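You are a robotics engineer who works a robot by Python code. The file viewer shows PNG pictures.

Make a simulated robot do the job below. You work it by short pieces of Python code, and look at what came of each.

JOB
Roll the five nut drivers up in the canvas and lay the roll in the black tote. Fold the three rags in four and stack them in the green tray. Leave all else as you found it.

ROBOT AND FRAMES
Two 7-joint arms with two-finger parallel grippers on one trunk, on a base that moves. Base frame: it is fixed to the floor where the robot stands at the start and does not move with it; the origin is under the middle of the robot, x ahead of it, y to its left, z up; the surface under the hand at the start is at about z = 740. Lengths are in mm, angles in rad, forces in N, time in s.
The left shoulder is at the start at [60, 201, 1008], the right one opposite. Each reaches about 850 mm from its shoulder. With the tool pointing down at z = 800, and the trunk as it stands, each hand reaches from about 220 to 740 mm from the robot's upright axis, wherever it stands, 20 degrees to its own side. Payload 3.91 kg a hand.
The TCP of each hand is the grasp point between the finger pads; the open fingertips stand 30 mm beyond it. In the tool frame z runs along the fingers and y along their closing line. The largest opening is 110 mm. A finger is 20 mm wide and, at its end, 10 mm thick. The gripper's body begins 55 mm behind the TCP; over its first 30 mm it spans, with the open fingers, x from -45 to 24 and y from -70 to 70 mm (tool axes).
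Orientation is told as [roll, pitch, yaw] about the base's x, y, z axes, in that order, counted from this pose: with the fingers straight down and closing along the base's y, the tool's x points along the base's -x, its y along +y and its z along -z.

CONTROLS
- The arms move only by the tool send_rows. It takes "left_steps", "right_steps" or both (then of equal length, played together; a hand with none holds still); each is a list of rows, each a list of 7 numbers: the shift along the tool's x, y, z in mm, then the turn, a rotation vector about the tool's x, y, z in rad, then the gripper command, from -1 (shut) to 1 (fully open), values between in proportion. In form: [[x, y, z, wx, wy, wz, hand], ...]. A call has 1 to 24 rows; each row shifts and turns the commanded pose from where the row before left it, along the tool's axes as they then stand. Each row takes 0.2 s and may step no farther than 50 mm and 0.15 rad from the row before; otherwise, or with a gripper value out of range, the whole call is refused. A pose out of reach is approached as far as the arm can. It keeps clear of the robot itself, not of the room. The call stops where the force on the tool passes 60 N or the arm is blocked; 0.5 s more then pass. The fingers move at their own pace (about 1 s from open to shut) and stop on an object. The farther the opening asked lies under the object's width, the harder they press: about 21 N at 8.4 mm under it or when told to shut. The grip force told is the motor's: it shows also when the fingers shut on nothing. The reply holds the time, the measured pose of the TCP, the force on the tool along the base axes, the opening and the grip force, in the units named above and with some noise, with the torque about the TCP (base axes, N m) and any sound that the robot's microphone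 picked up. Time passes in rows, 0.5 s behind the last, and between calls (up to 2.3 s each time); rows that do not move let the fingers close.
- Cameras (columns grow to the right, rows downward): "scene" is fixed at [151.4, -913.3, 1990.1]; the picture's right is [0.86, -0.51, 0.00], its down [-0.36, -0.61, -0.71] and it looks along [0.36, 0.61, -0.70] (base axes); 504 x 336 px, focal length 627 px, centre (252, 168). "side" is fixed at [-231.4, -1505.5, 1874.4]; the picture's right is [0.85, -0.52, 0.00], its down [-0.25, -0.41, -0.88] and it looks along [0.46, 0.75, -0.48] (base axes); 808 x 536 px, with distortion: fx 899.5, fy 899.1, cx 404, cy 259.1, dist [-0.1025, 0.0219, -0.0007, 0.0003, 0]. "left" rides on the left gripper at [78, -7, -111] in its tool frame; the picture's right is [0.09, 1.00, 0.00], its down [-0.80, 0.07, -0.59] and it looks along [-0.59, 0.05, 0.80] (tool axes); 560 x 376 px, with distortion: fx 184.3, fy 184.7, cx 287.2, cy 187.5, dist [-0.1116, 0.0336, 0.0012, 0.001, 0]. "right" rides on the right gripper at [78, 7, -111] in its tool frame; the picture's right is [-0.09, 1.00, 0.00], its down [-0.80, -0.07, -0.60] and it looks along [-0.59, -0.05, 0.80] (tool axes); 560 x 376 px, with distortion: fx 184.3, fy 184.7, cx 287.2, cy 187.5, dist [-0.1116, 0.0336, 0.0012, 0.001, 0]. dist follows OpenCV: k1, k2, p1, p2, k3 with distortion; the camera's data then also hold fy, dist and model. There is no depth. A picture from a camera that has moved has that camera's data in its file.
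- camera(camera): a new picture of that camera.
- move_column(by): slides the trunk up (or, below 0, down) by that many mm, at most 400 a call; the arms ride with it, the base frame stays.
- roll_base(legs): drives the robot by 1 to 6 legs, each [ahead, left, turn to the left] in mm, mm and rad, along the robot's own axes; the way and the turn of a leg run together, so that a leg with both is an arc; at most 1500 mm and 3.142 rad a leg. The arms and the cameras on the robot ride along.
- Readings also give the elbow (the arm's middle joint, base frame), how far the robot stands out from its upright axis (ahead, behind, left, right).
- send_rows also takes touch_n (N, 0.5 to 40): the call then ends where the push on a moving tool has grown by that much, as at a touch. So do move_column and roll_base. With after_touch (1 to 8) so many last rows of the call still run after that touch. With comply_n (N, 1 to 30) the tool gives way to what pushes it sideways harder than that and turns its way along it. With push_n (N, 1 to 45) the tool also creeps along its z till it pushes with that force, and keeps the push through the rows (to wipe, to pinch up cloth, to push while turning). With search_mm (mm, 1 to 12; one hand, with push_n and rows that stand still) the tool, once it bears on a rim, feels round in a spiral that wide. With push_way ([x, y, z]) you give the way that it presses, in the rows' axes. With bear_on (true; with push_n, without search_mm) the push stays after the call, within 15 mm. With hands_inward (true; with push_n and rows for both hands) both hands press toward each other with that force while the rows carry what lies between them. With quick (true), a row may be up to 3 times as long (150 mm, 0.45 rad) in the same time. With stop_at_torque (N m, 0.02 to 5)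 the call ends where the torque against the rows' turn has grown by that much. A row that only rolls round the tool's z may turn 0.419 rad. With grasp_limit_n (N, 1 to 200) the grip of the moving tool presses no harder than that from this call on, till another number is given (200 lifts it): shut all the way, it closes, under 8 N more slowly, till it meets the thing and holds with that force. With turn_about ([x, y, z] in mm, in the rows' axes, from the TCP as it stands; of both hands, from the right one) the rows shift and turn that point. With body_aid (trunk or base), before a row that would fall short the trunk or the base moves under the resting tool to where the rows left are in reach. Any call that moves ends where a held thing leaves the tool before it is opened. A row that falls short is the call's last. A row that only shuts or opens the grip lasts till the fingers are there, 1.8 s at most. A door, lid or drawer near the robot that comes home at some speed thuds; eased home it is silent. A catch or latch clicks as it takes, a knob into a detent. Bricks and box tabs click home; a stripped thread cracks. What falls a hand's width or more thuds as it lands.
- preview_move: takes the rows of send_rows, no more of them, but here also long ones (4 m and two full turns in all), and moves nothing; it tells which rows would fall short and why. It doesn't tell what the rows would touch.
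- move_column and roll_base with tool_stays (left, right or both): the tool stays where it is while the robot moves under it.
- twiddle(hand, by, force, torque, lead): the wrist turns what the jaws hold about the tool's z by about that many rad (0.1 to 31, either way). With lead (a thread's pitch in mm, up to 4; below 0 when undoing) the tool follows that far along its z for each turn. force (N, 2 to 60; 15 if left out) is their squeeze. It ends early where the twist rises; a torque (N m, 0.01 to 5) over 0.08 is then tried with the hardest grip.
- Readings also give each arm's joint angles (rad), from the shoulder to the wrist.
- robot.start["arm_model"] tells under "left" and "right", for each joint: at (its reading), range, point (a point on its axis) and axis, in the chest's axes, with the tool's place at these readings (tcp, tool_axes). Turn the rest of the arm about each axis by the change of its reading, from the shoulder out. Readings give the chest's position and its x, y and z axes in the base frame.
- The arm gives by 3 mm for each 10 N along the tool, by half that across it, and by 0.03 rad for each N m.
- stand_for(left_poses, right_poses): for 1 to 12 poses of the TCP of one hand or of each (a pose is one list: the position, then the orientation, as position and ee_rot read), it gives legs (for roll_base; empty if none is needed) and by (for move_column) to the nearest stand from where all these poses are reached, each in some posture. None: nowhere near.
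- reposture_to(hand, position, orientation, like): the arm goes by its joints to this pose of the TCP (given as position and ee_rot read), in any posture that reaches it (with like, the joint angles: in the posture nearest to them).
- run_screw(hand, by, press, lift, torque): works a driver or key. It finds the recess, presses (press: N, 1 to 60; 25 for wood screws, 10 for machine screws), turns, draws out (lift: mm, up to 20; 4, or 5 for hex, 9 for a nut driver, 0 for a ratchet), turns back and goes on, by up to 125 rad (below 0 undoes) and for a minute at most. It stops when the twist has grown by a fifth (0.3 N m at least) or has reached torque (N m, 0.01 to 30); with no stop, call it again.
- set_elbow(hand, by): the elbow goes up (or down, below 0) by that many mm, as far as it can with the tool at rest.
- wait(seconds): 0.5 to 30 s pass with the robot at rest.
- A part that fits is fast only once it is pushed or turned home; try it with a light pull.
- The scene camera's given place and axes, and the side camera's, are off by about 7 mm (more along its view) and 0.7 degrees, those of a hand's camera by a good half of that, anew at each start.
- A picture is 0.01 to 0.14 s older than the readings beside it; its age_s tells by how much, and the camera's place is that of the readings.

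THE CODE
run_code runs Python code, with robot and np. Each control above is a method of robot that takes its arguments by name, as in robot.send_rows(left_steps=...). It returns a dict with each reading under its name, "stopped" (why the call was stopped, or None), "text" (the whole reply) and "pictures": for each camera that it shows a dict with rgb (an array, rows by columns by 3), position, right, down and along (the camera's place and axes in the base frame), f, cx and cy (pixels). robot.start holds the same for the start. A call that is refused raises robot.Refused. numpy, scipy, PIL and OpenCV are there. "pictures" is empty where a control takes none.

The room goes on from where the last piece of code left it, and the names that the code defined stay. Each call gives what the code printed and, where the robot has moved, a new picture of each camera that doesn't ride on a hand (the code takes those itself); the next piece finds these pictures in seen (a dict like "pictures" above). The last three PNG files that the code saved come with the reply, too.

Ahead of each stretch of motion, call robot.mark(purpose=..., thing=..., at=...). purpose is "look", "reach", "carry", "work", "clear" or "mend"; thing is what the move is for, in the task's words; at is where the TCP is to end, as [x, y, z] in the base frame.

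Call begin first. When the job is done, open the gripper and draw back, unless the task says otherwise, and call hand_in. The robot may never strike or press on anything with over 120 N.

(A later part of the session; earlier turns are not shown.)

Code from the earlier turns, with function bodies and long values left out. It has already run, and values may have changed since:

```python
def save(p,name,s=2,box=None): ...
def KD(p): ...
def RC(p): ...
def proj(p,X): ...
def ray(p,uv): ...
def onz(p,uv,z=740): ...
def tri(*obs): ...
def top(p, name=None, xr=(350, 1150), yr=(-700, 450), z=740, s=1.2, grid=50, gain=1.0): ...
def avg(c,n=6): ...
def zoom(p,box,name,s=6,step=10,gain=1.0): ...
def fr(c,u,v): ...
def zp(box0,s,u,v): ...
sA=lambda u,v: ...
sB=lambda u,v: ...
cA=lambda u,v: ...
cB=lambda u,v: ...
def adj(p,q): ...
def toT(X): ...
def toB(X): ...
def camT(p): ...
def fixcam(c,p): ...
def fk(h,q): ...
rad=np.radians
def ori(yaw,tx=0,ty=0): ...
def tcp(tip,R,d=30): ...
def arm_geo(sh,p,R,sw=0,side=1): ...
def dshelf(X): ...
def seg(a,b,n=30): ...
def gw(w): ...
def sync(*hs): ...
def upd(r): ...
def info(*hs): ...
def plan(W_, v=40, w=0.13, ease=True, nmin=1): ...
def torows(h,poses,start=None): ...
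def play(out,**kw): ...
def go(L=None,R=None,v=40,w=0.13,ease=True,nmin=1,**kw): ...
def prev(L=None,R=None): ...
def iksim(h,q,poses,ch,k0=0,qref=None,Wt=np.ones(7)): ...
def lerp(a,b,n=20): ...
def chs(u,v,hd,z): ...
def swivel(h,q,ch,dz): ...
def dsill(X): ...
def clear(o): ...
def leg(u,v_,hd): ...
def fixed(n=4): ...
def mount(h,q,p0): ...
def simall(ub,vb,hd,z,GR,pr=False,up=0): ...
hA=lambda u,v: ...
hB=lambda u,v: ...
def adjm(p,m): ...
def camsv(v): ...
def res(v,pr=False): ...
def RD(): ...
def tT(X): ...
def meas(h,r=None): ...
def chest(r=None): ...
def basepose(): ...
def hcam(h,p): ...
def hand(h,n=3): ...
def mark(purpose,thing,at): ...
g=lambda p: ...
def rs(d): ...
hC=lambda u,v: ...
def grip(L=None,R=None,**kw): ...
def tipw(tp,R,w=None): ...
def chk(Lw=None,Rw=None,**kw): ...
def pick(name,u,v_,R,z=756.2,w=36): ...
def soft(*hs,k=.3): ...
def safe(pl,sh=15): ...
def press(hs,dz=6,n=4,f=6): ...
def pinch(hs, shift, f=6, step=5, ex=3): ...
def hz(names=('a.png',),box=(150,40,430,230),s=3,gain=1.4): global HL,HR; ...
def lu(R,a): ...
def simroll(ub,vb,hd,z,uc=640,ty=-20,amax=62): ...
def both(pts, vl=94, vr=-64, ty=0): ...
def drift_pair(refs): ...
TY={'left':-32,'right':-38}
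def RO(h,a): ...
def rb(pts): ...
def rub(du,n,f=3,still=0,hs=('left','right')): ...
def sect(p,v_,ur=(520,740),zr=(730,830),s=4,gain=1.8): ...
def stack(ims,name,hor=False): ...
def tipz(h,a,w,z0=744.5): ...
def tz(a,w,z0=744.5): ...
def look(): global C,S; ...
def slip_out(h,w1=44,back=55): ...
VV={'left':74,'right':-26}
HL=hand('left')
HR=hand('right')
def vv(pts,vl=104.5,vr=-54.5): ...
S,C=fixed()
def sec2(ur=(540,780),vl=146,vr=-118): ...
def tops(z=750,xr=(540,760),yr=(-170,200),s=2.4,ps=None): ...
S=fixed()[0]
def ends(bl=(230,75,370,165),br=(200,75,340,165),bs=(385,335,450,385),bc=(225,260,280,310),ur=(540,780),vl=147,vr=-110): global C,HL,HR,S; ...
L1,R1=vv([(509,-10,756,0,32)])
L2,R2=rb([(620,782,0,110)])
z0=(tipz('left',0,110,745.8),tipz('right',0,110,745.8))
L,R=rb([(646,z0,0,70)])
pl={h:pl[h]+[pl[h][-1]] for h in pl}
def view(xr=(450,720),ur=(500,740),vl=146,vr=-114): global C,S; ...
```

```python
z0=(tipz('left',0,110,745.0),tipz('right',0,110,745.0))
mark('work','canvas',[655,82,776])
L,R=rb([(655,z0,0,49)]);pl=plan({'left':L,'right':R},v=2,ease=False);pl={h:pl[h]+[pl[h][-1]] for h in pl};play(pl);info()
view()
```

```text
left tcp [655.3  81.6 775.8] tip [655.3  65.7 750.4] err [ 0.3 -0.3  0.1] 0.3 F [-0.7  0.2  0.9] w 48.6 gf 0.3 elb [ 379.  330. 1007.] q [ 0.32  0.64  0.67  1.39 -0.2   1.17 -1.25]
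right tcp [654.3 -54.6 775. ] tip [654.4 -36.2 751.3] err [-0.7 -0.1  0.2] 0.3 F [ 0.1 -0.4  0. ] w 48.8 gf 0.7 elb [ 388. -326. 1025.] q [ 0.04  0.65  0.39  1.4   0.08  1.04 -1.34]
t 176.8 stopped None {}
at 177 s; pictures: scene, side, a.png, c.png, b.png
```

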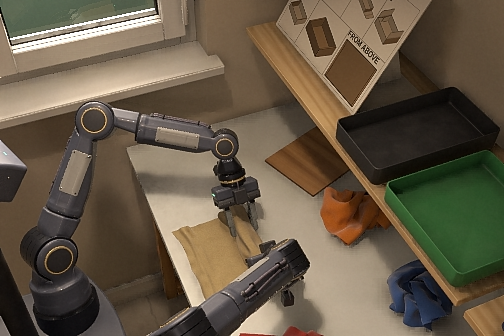

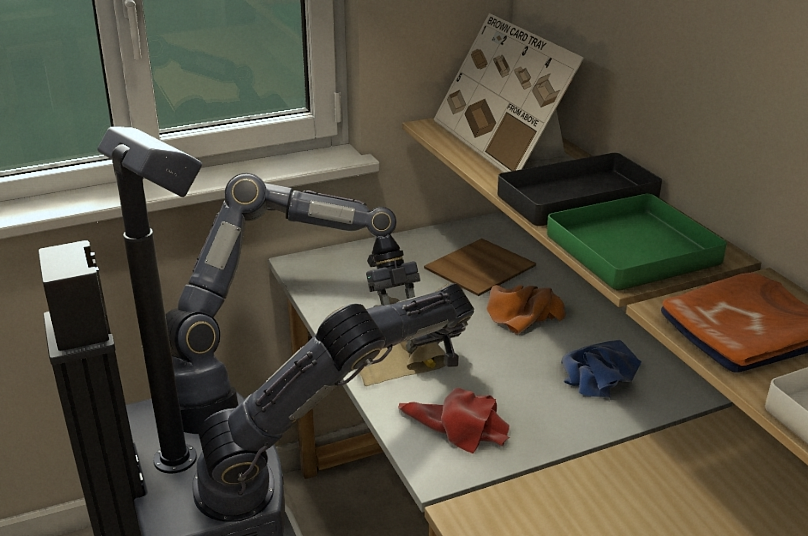

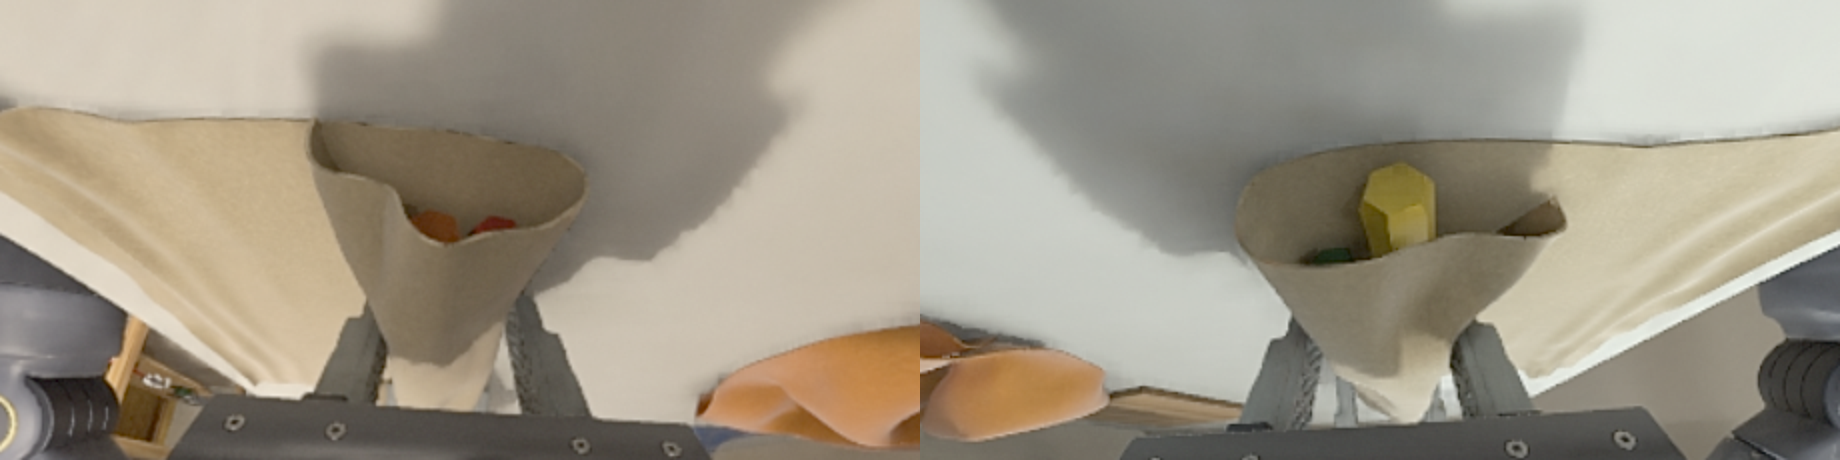

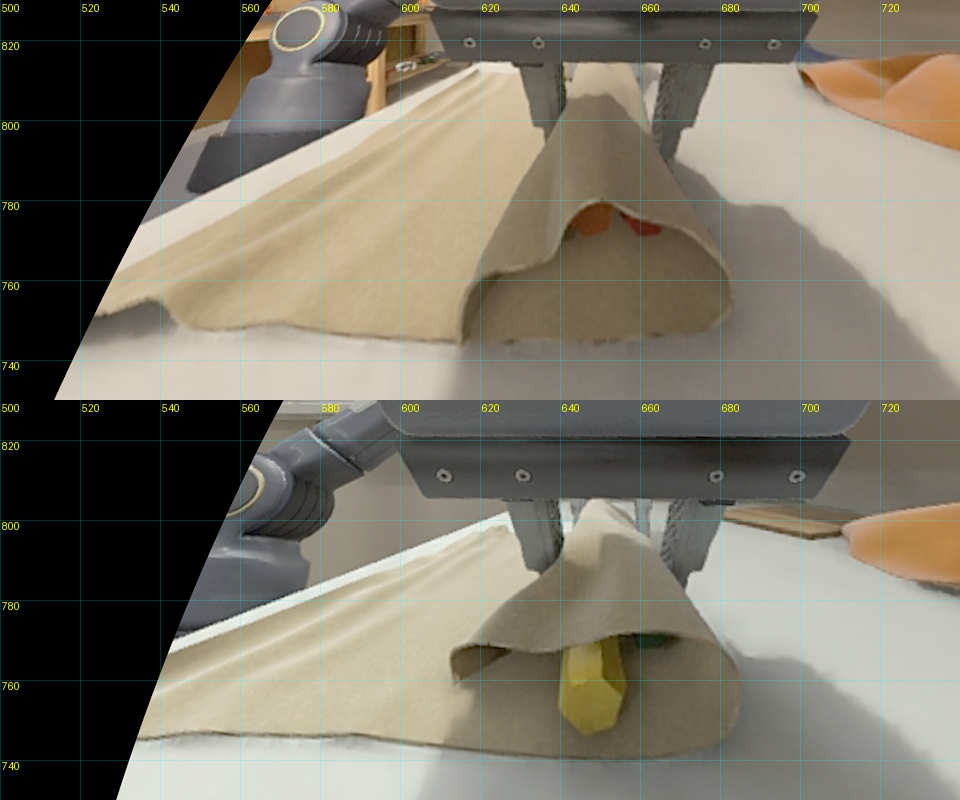

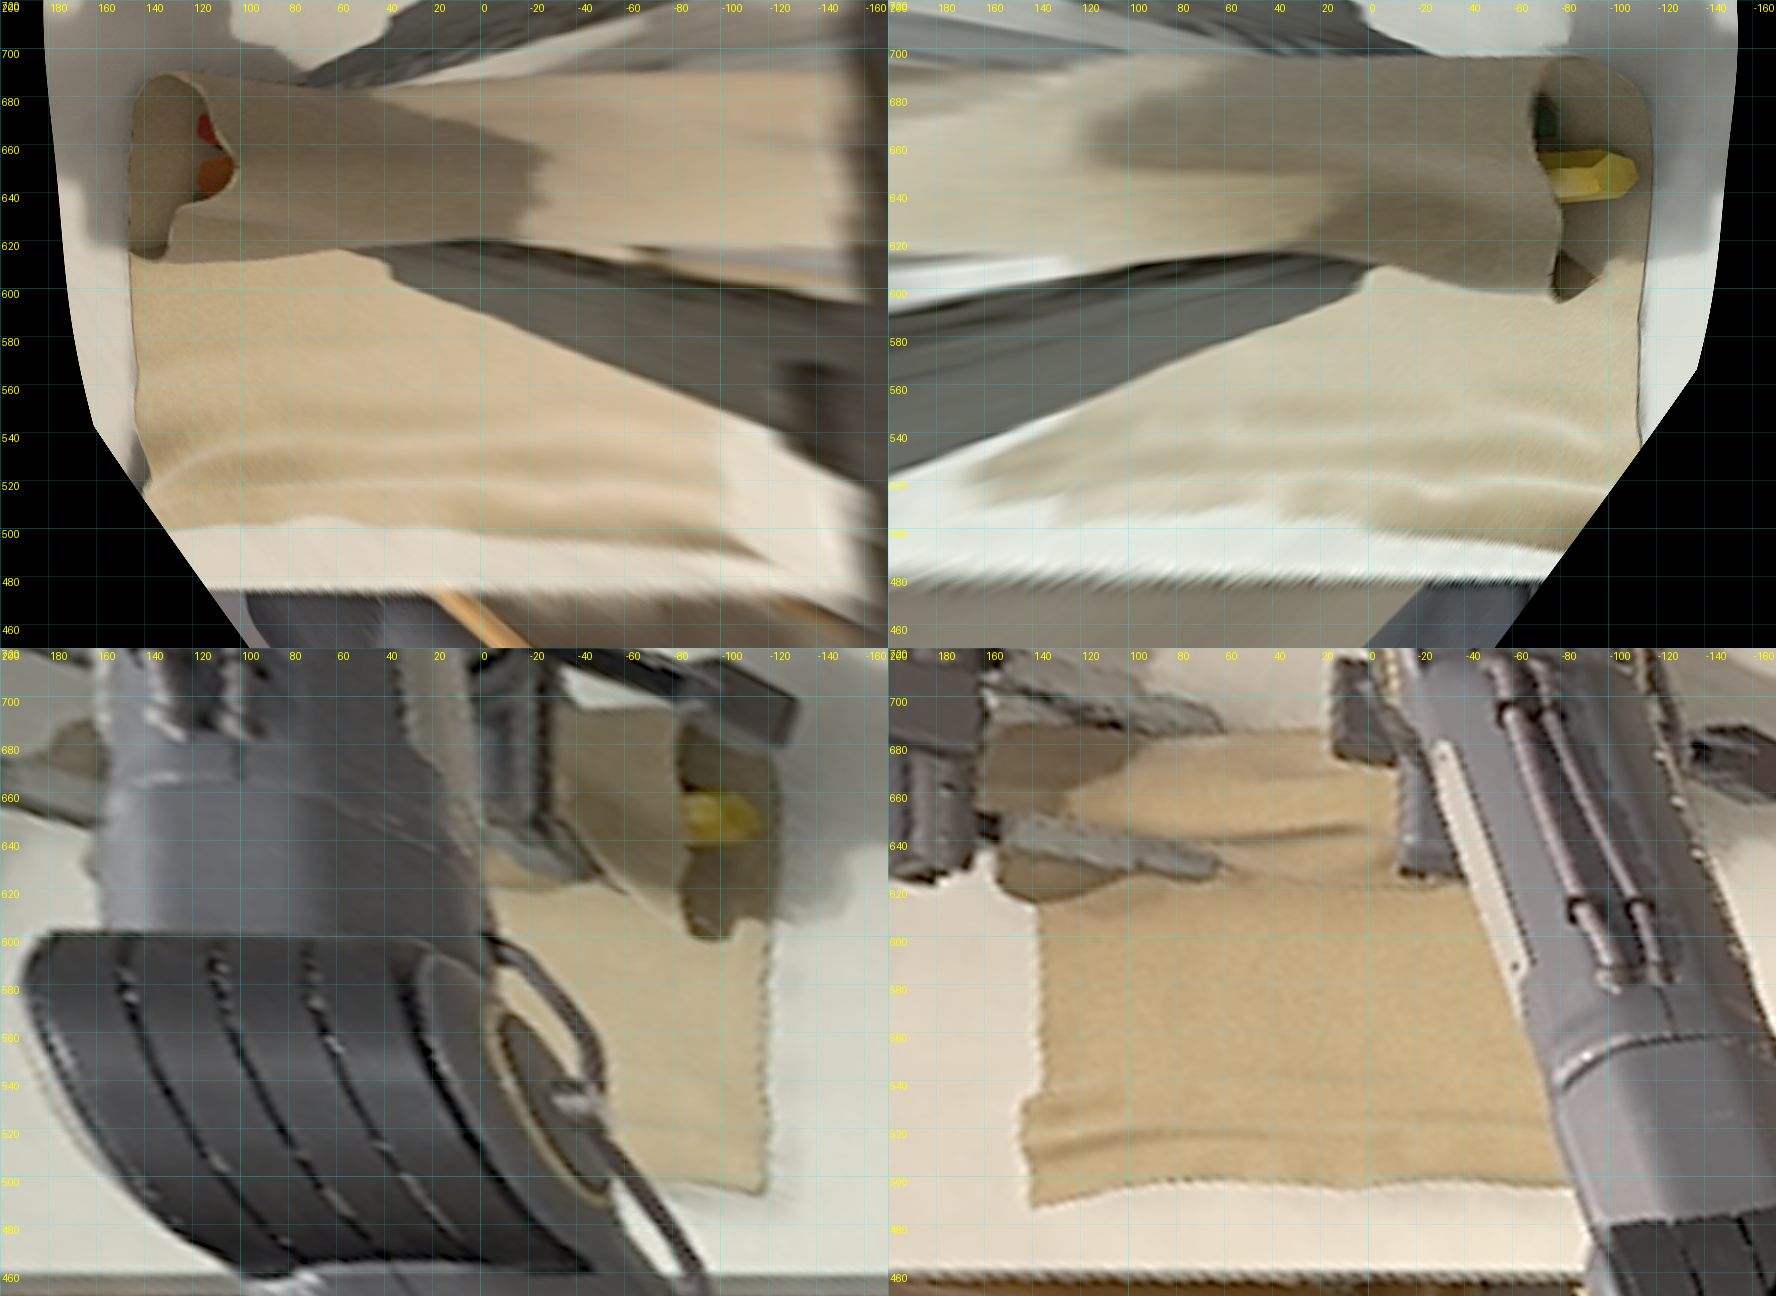

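```python
HL=hcam('left',avg('left',6)) if False else hand('left');HR=hand('right')
stack([zoom(HL,(190,55,370,225),'a.png',5,0,1.5),zoom(HR,(205,55,385,225),'a.png',5,0,1.5)],'a.png',True)
stack([zoom(C,(205,195,265,275),'b.png',12,0,1.3),zoom(S,(395,320,460,390),'b.png',13,0,1.5)],'b.png',True)
top(C,'c.png',(580,700),(-60,170),745,7,10,1.2)
print(HR['position'],HL['position'])
```

```text
[ 650.70910155 -181.40119926  811.73677627] [650.1558805  207.89714923 828.75369648]
at 177 s; pictures: a.png, b.png, c.png
```

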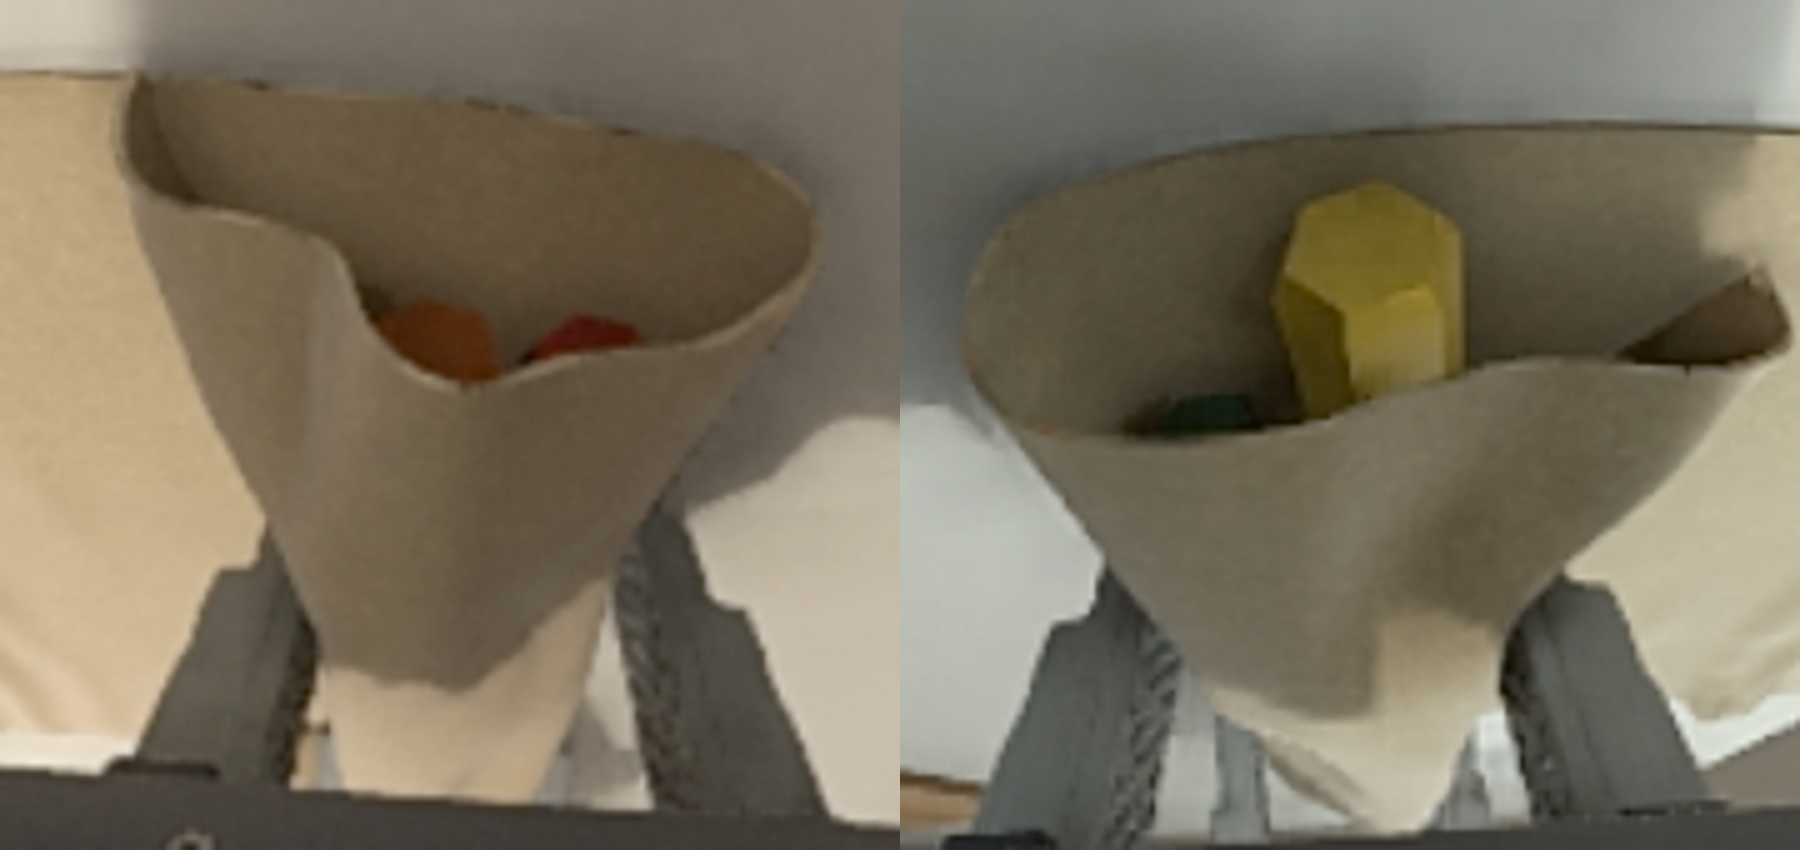

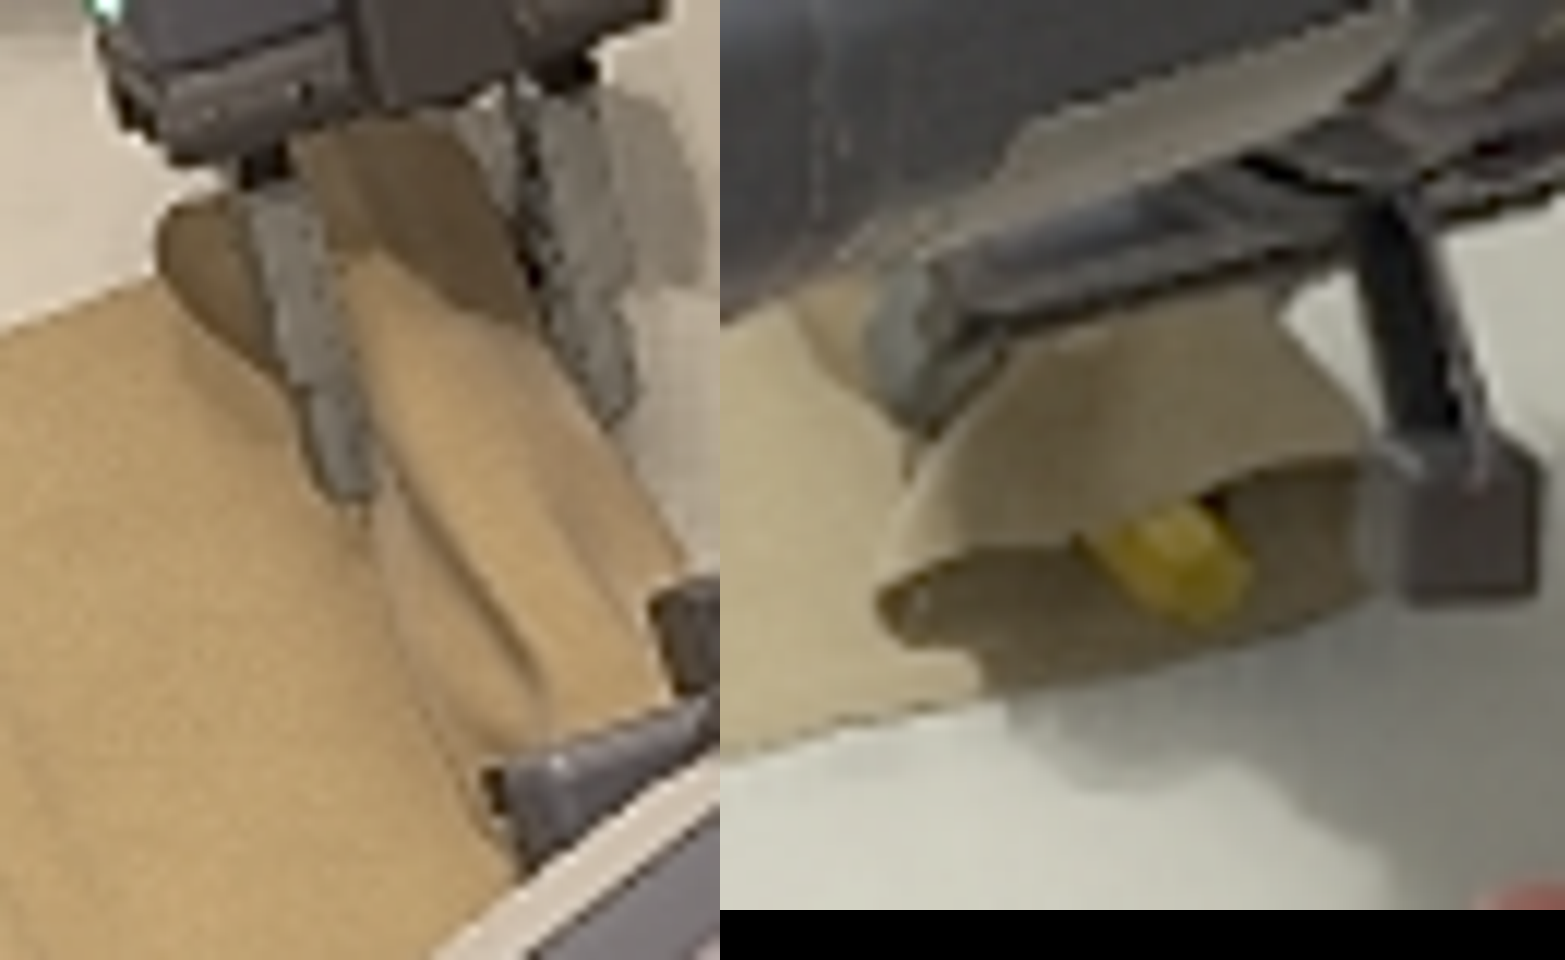

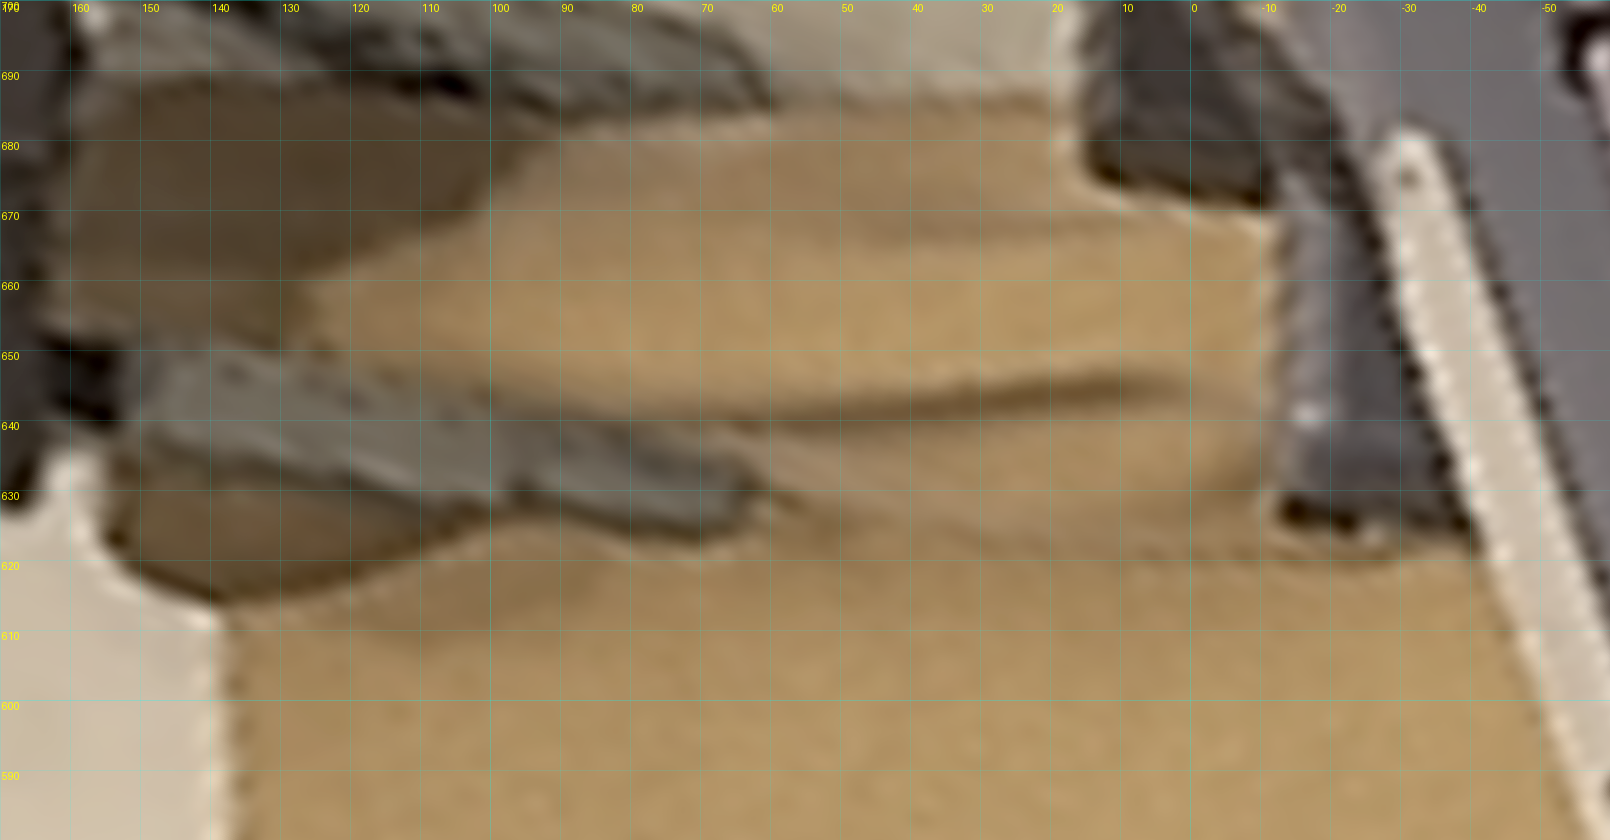

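```python
mark('work','canvas',[673,82,776])
L,R=rb([(673,z0,0,49)]);pl=plan({'left':L,'right':R},v=4.5,ease=False);play(pl);info()
view(ur=(520,760))
```

```text
left tcp [673.5  82.2 775.5] tip [673.5  66.3 750.1] err [ 0.5  0.3 -0.2] 0.2 F [-0.8 -0.   1.1] w 48.8 gf 0.6 elb [393. 324. 997.] q [ 0.29  0.69  0.66  1.31 -0.22  1.21 -1.26]
right tcp [672.4 -54.5 775.3] tip [672.5 -36.1 751.6] err [-0.6 -0.1  0.5] 0.2 F [ 0.3 -0.4 -0.1] w 48.8 gf 1.2 elb [ 401. -321. 1016.] q [ 0.03  0.7   0.38  1.32  0.06  1.08 -1.34]
t 178.1 stopped None {}
at 178 s; pictures: scene, side, a.png, c.png, b.png
```

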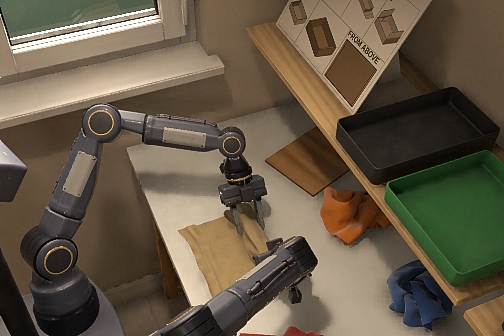

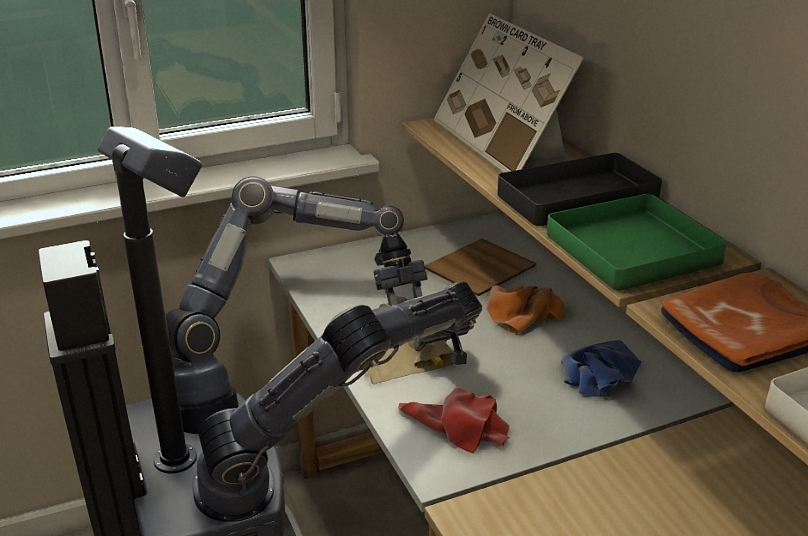

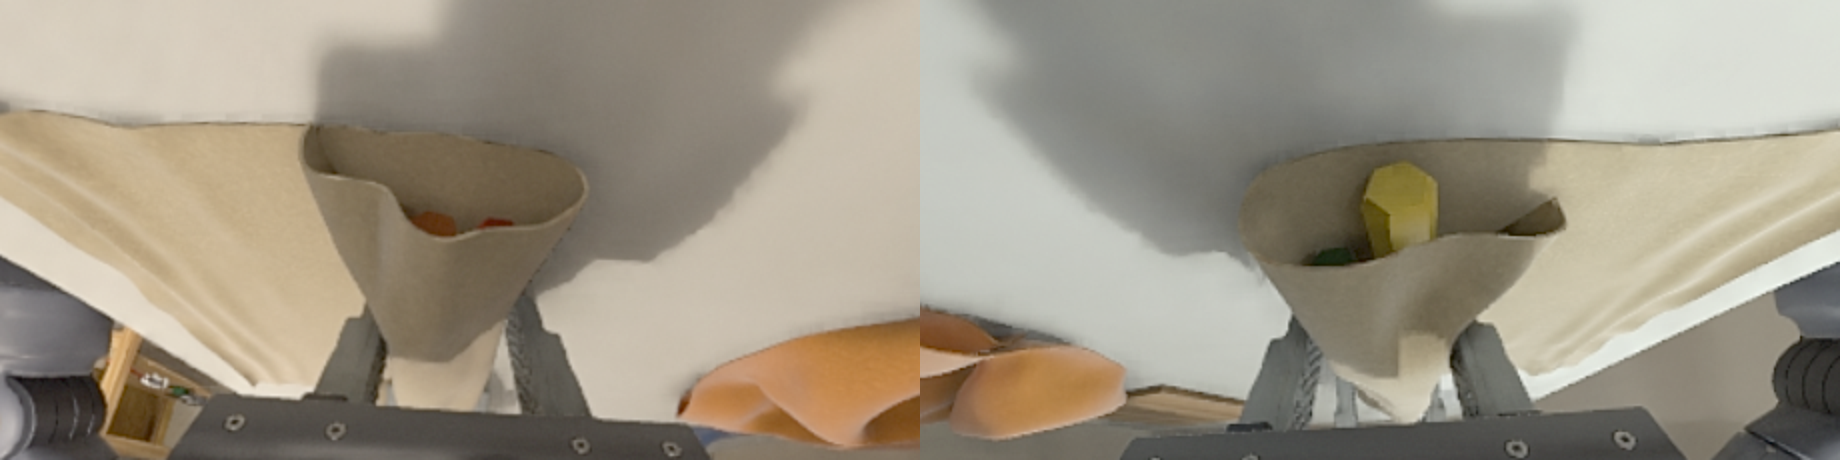

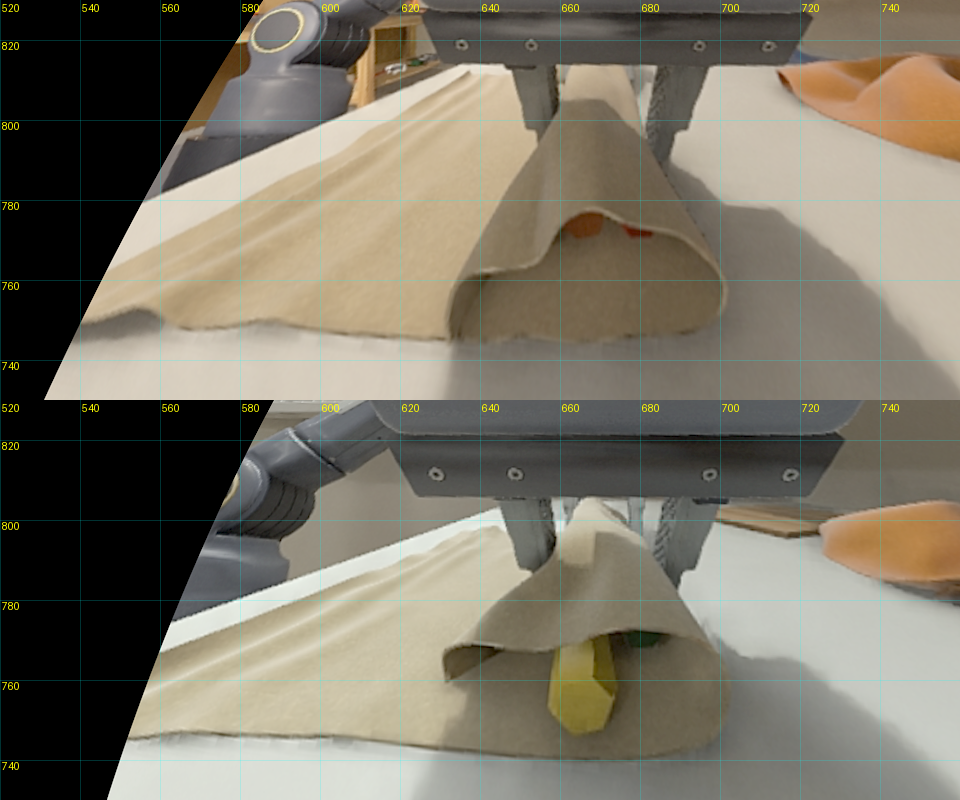

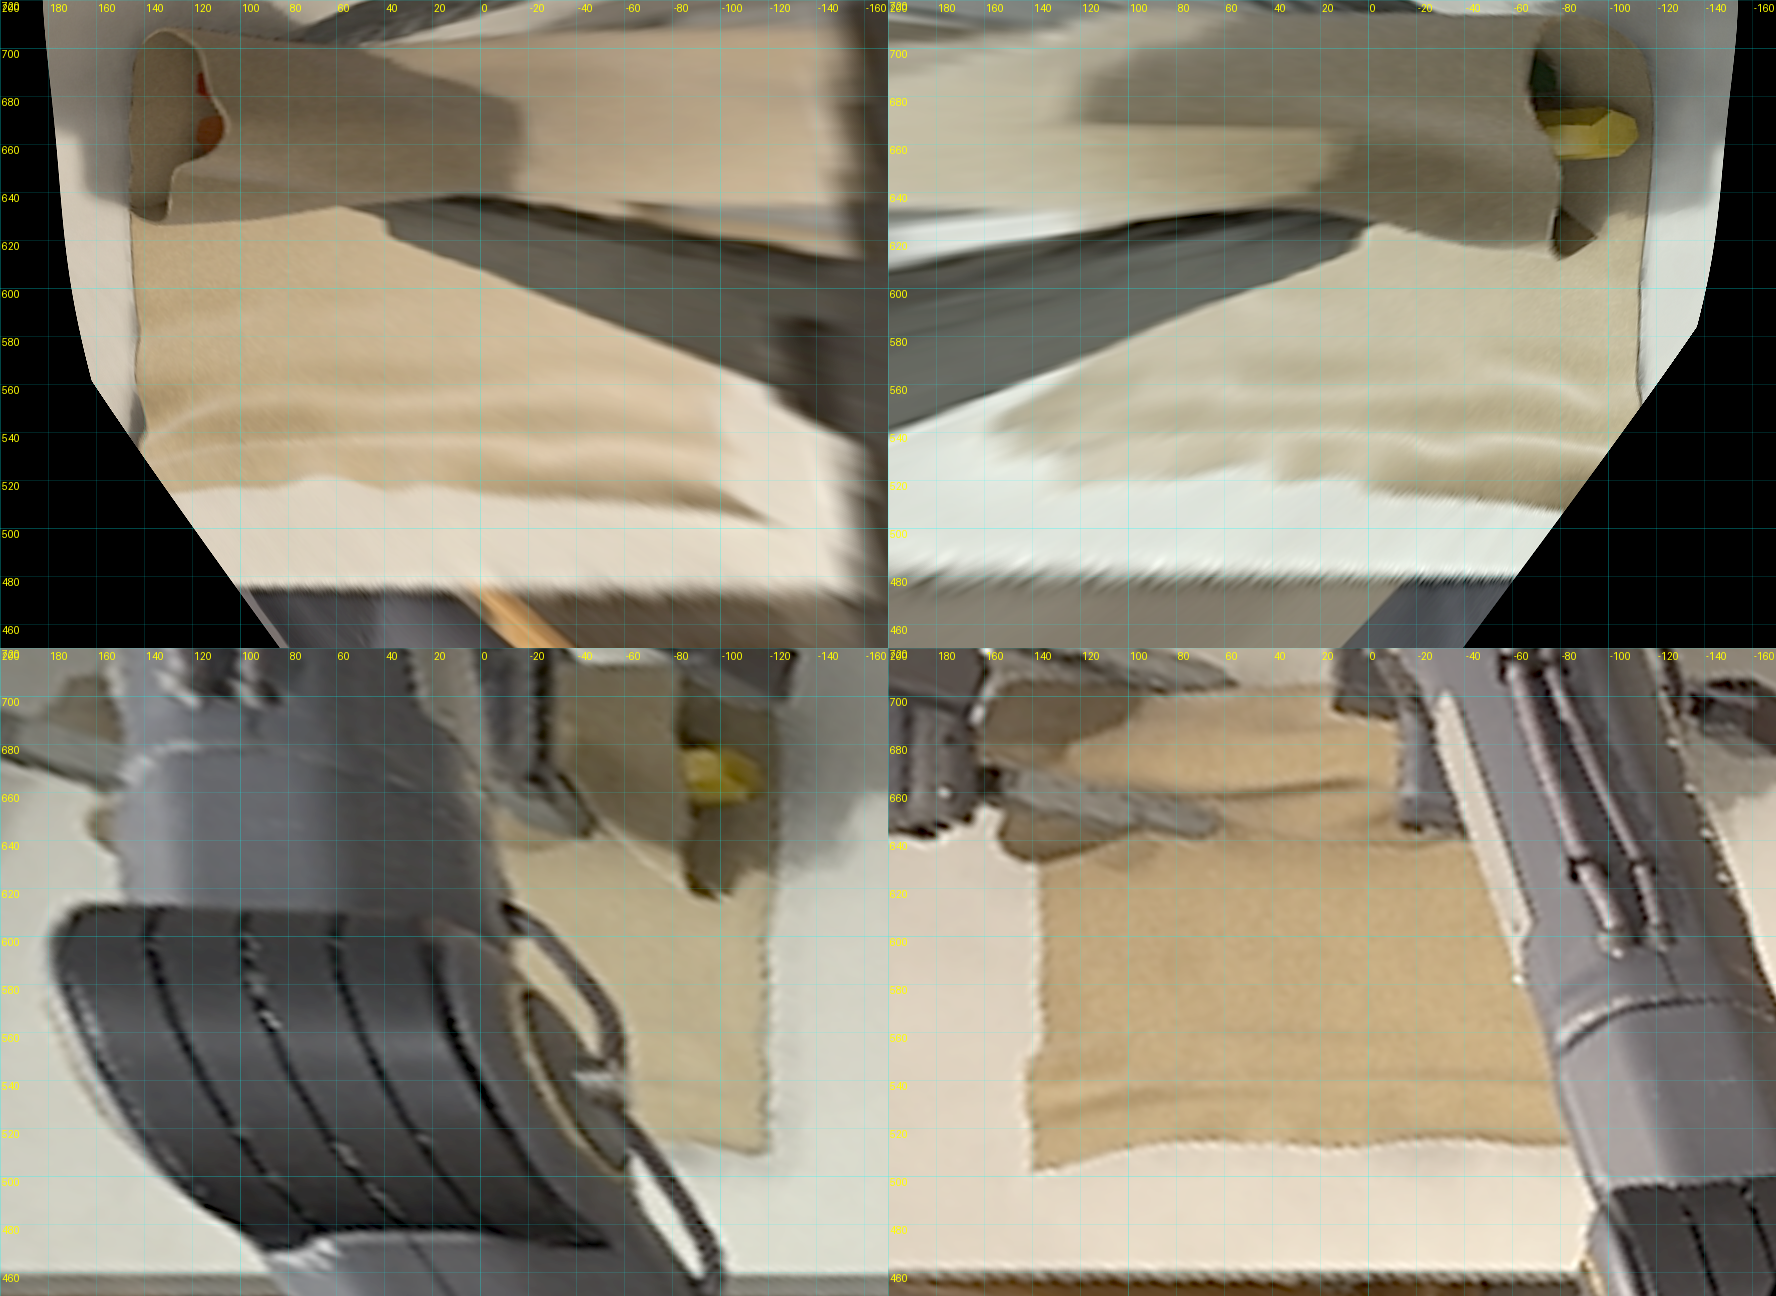

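```python
z1=(tipz('left',0,110,743.5),tipz('right',0,110,743.5))
mark('work','canvas',[690,82,775])
L,R=rb([(690,z1,0,83)]);pl=plan({'left':L,'right':R},v=2.8,ease=False);pl={h:pl[h]+[pl[h][-1]] for h in pl};play(pl);info()
view(xr=(480,750),ur=(540,780))
```

```text
left tcp [689.9  82.1 773.9] tip [689.9  66.3 748.4] err [-0.1  0.2 -0.3] 0.2 F [-0.4 -0.2  1. ] w 82.9 gf 0.1 elb [405. 319. 989.] q [ 0.27  0.74  0.65  1.23 -0.23  1.24 -1.26]
right tcp [689.7 -53.8 773.3] tip [689.7 -35.4 749.7] err [-0.3  0.6  0. ] 0.1 F [ 0.4 -0.   0.1] w 82.9 gf 0.0 elb [ 414. -315. 1006.] q [ 0.02  0.75  0.38  1.24  0.06  1.11 -1.34]
t 180.2 stopped None {}
at 180 s; pictures: scene, side, a.png, c.png, b.png
```

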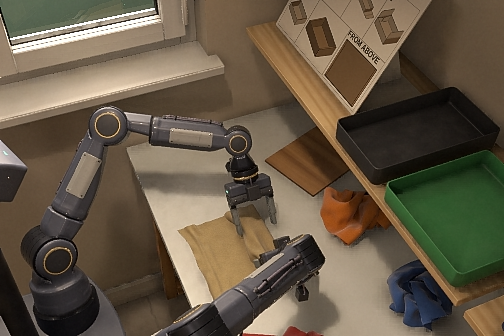

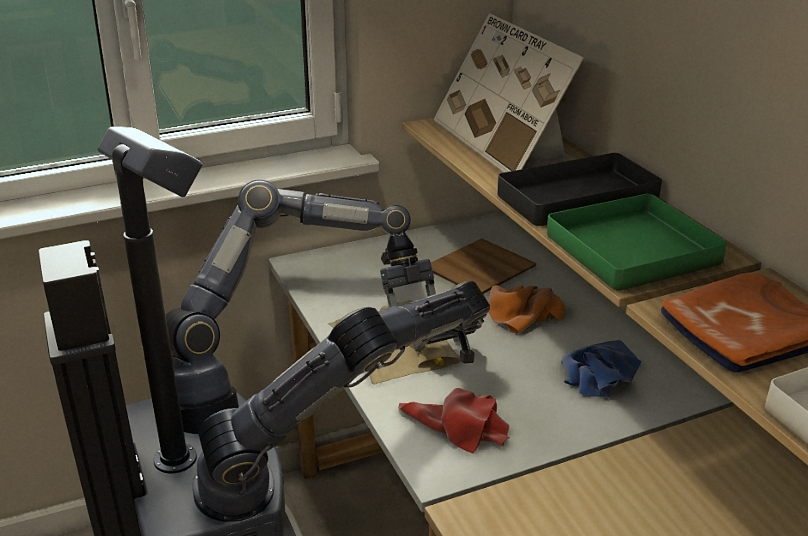

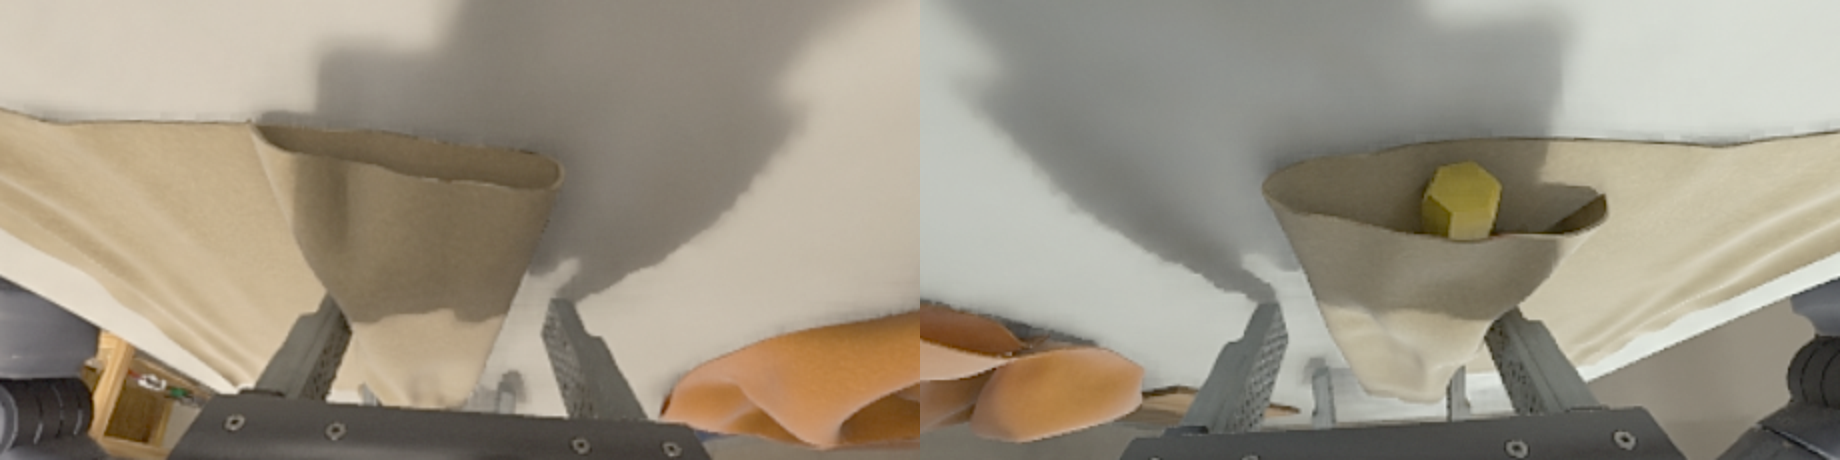

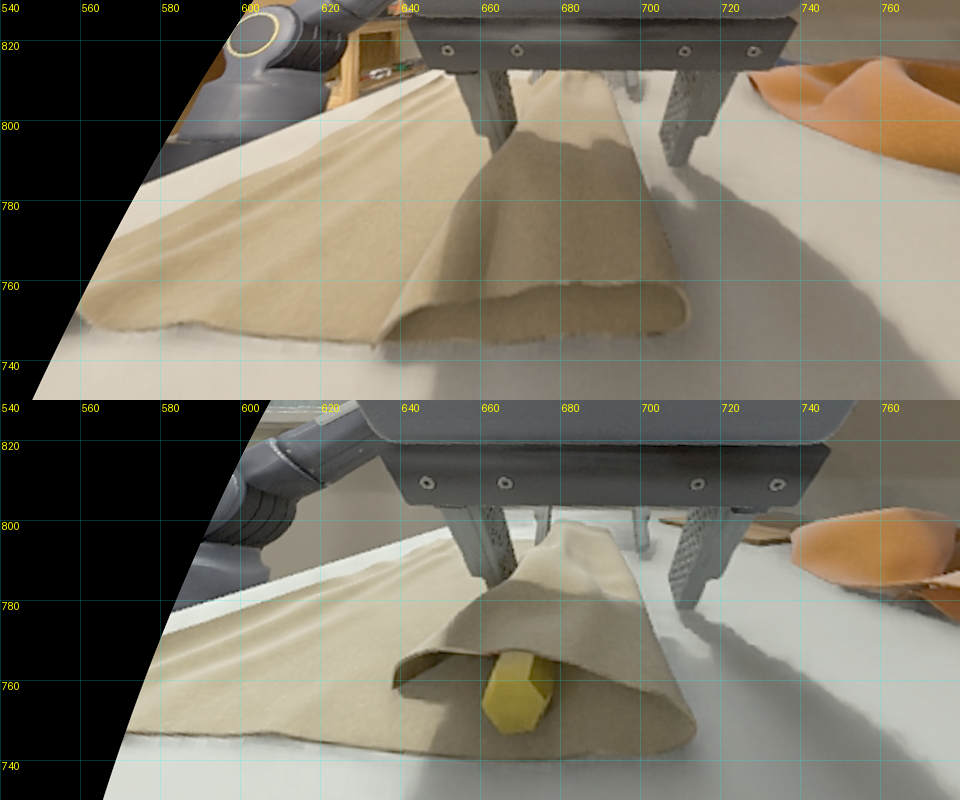

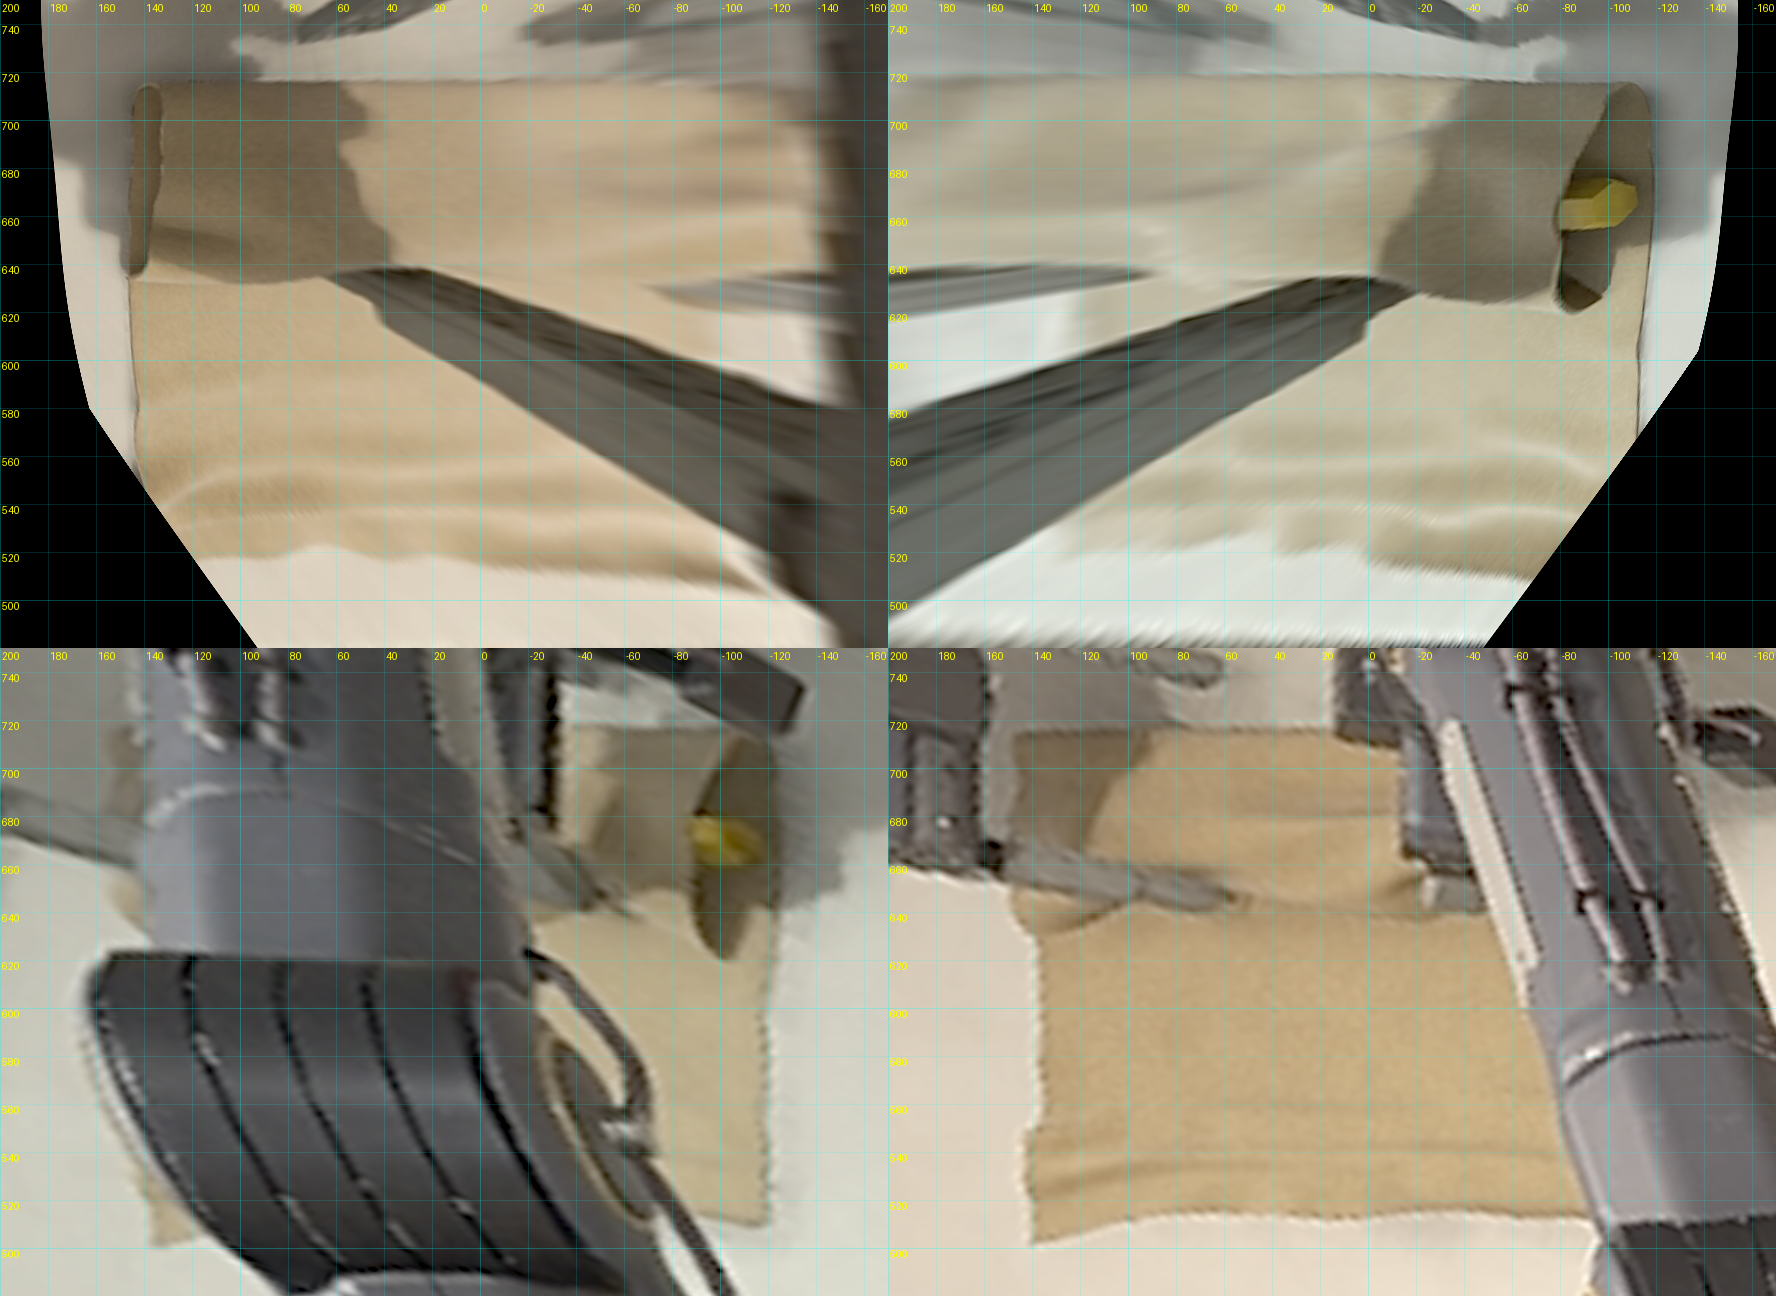

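```python
def nf(un,zf,w,zn=744.):
    # near fingertip's outer low corner at (un,zn), far fingertip's low corner at height zf
    k=lambda x,i:x[i] if isinstance(x,tuple) else x
    U=[];Z=[];A=[]
    for i,h in enumerate(('left','right')):
        a=np.arcsin((k(zf,i)-k(zn,i))/(k(w,i)+10));t=rad(-TY[h])
        U.append(k(un,i)+(k(w,i)/2+10)*np.cos(a)-10*np.sin(t)*np.sin(a));Z.append(k(zn,i)+(k(w,i)/2+10)*np.sin(a)+10*np.sin(t)*np.cos(a));A.append(np.degrees(a))
    return (tuple(U),tuple(Z),tuple(A),w)
mark('work','canvas',[665,82,782])
L,R=rb([nf(637.5,774,82),nf(636,770,58),nf(636,764,57)]);pl=plan({'left':L,'right':R},v=[10,4,2],w=.1);safe(pl);pl={h:pl[h]+[pl[h][-1]] for h in pl};play(pl);info()
view(xr=(480,750),ur=(540,780))
```

```text
left 11 {'shelf': 141, 'elbv': 342, 'sill': 46, 'err': 0, 'elb': [348.0, 339.0, 1025.0], 'q': [0.39, 0.54, 0.72, 1.57, -0.24, 0.85, -1.37]}
right 11 {'shelf': 147, 'elbv': -317, 'sill': 584, 'err': 0, 'elb': [364.0, -336.0, 1038.0], 'q': [0.07, 0.56, 0.43, 1.56, 0.04, 0.74, -1.49]}
left tcp [663.5  82.  784.6] tip [671.3  66.3 760.3] err [-0.   0.1 -0.2] 0.4 F [-0.1  0.3  1.6] w 56.3 gf 0.1 elb [ 343.  337. 1027.] q [ 0.39  0.53  0.72  1.58 -0.24  0.84 -1.37]
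right tcp [663.1 -54.3 784.1] tip [670.3 -35.8 761.6] err [-0.7  0.1  0.2] 0.3 F [0.2 0.  0.1] w 56.8 gf 0.1 elb [ 361. -338. 1040.] q [ 0.08  0.55  0.44  1.57  0.04  0.73 -1.49]
t 183.0 stopped None {}
at 183 s; pictures: scene, side, a.png, c.png, b.png
```

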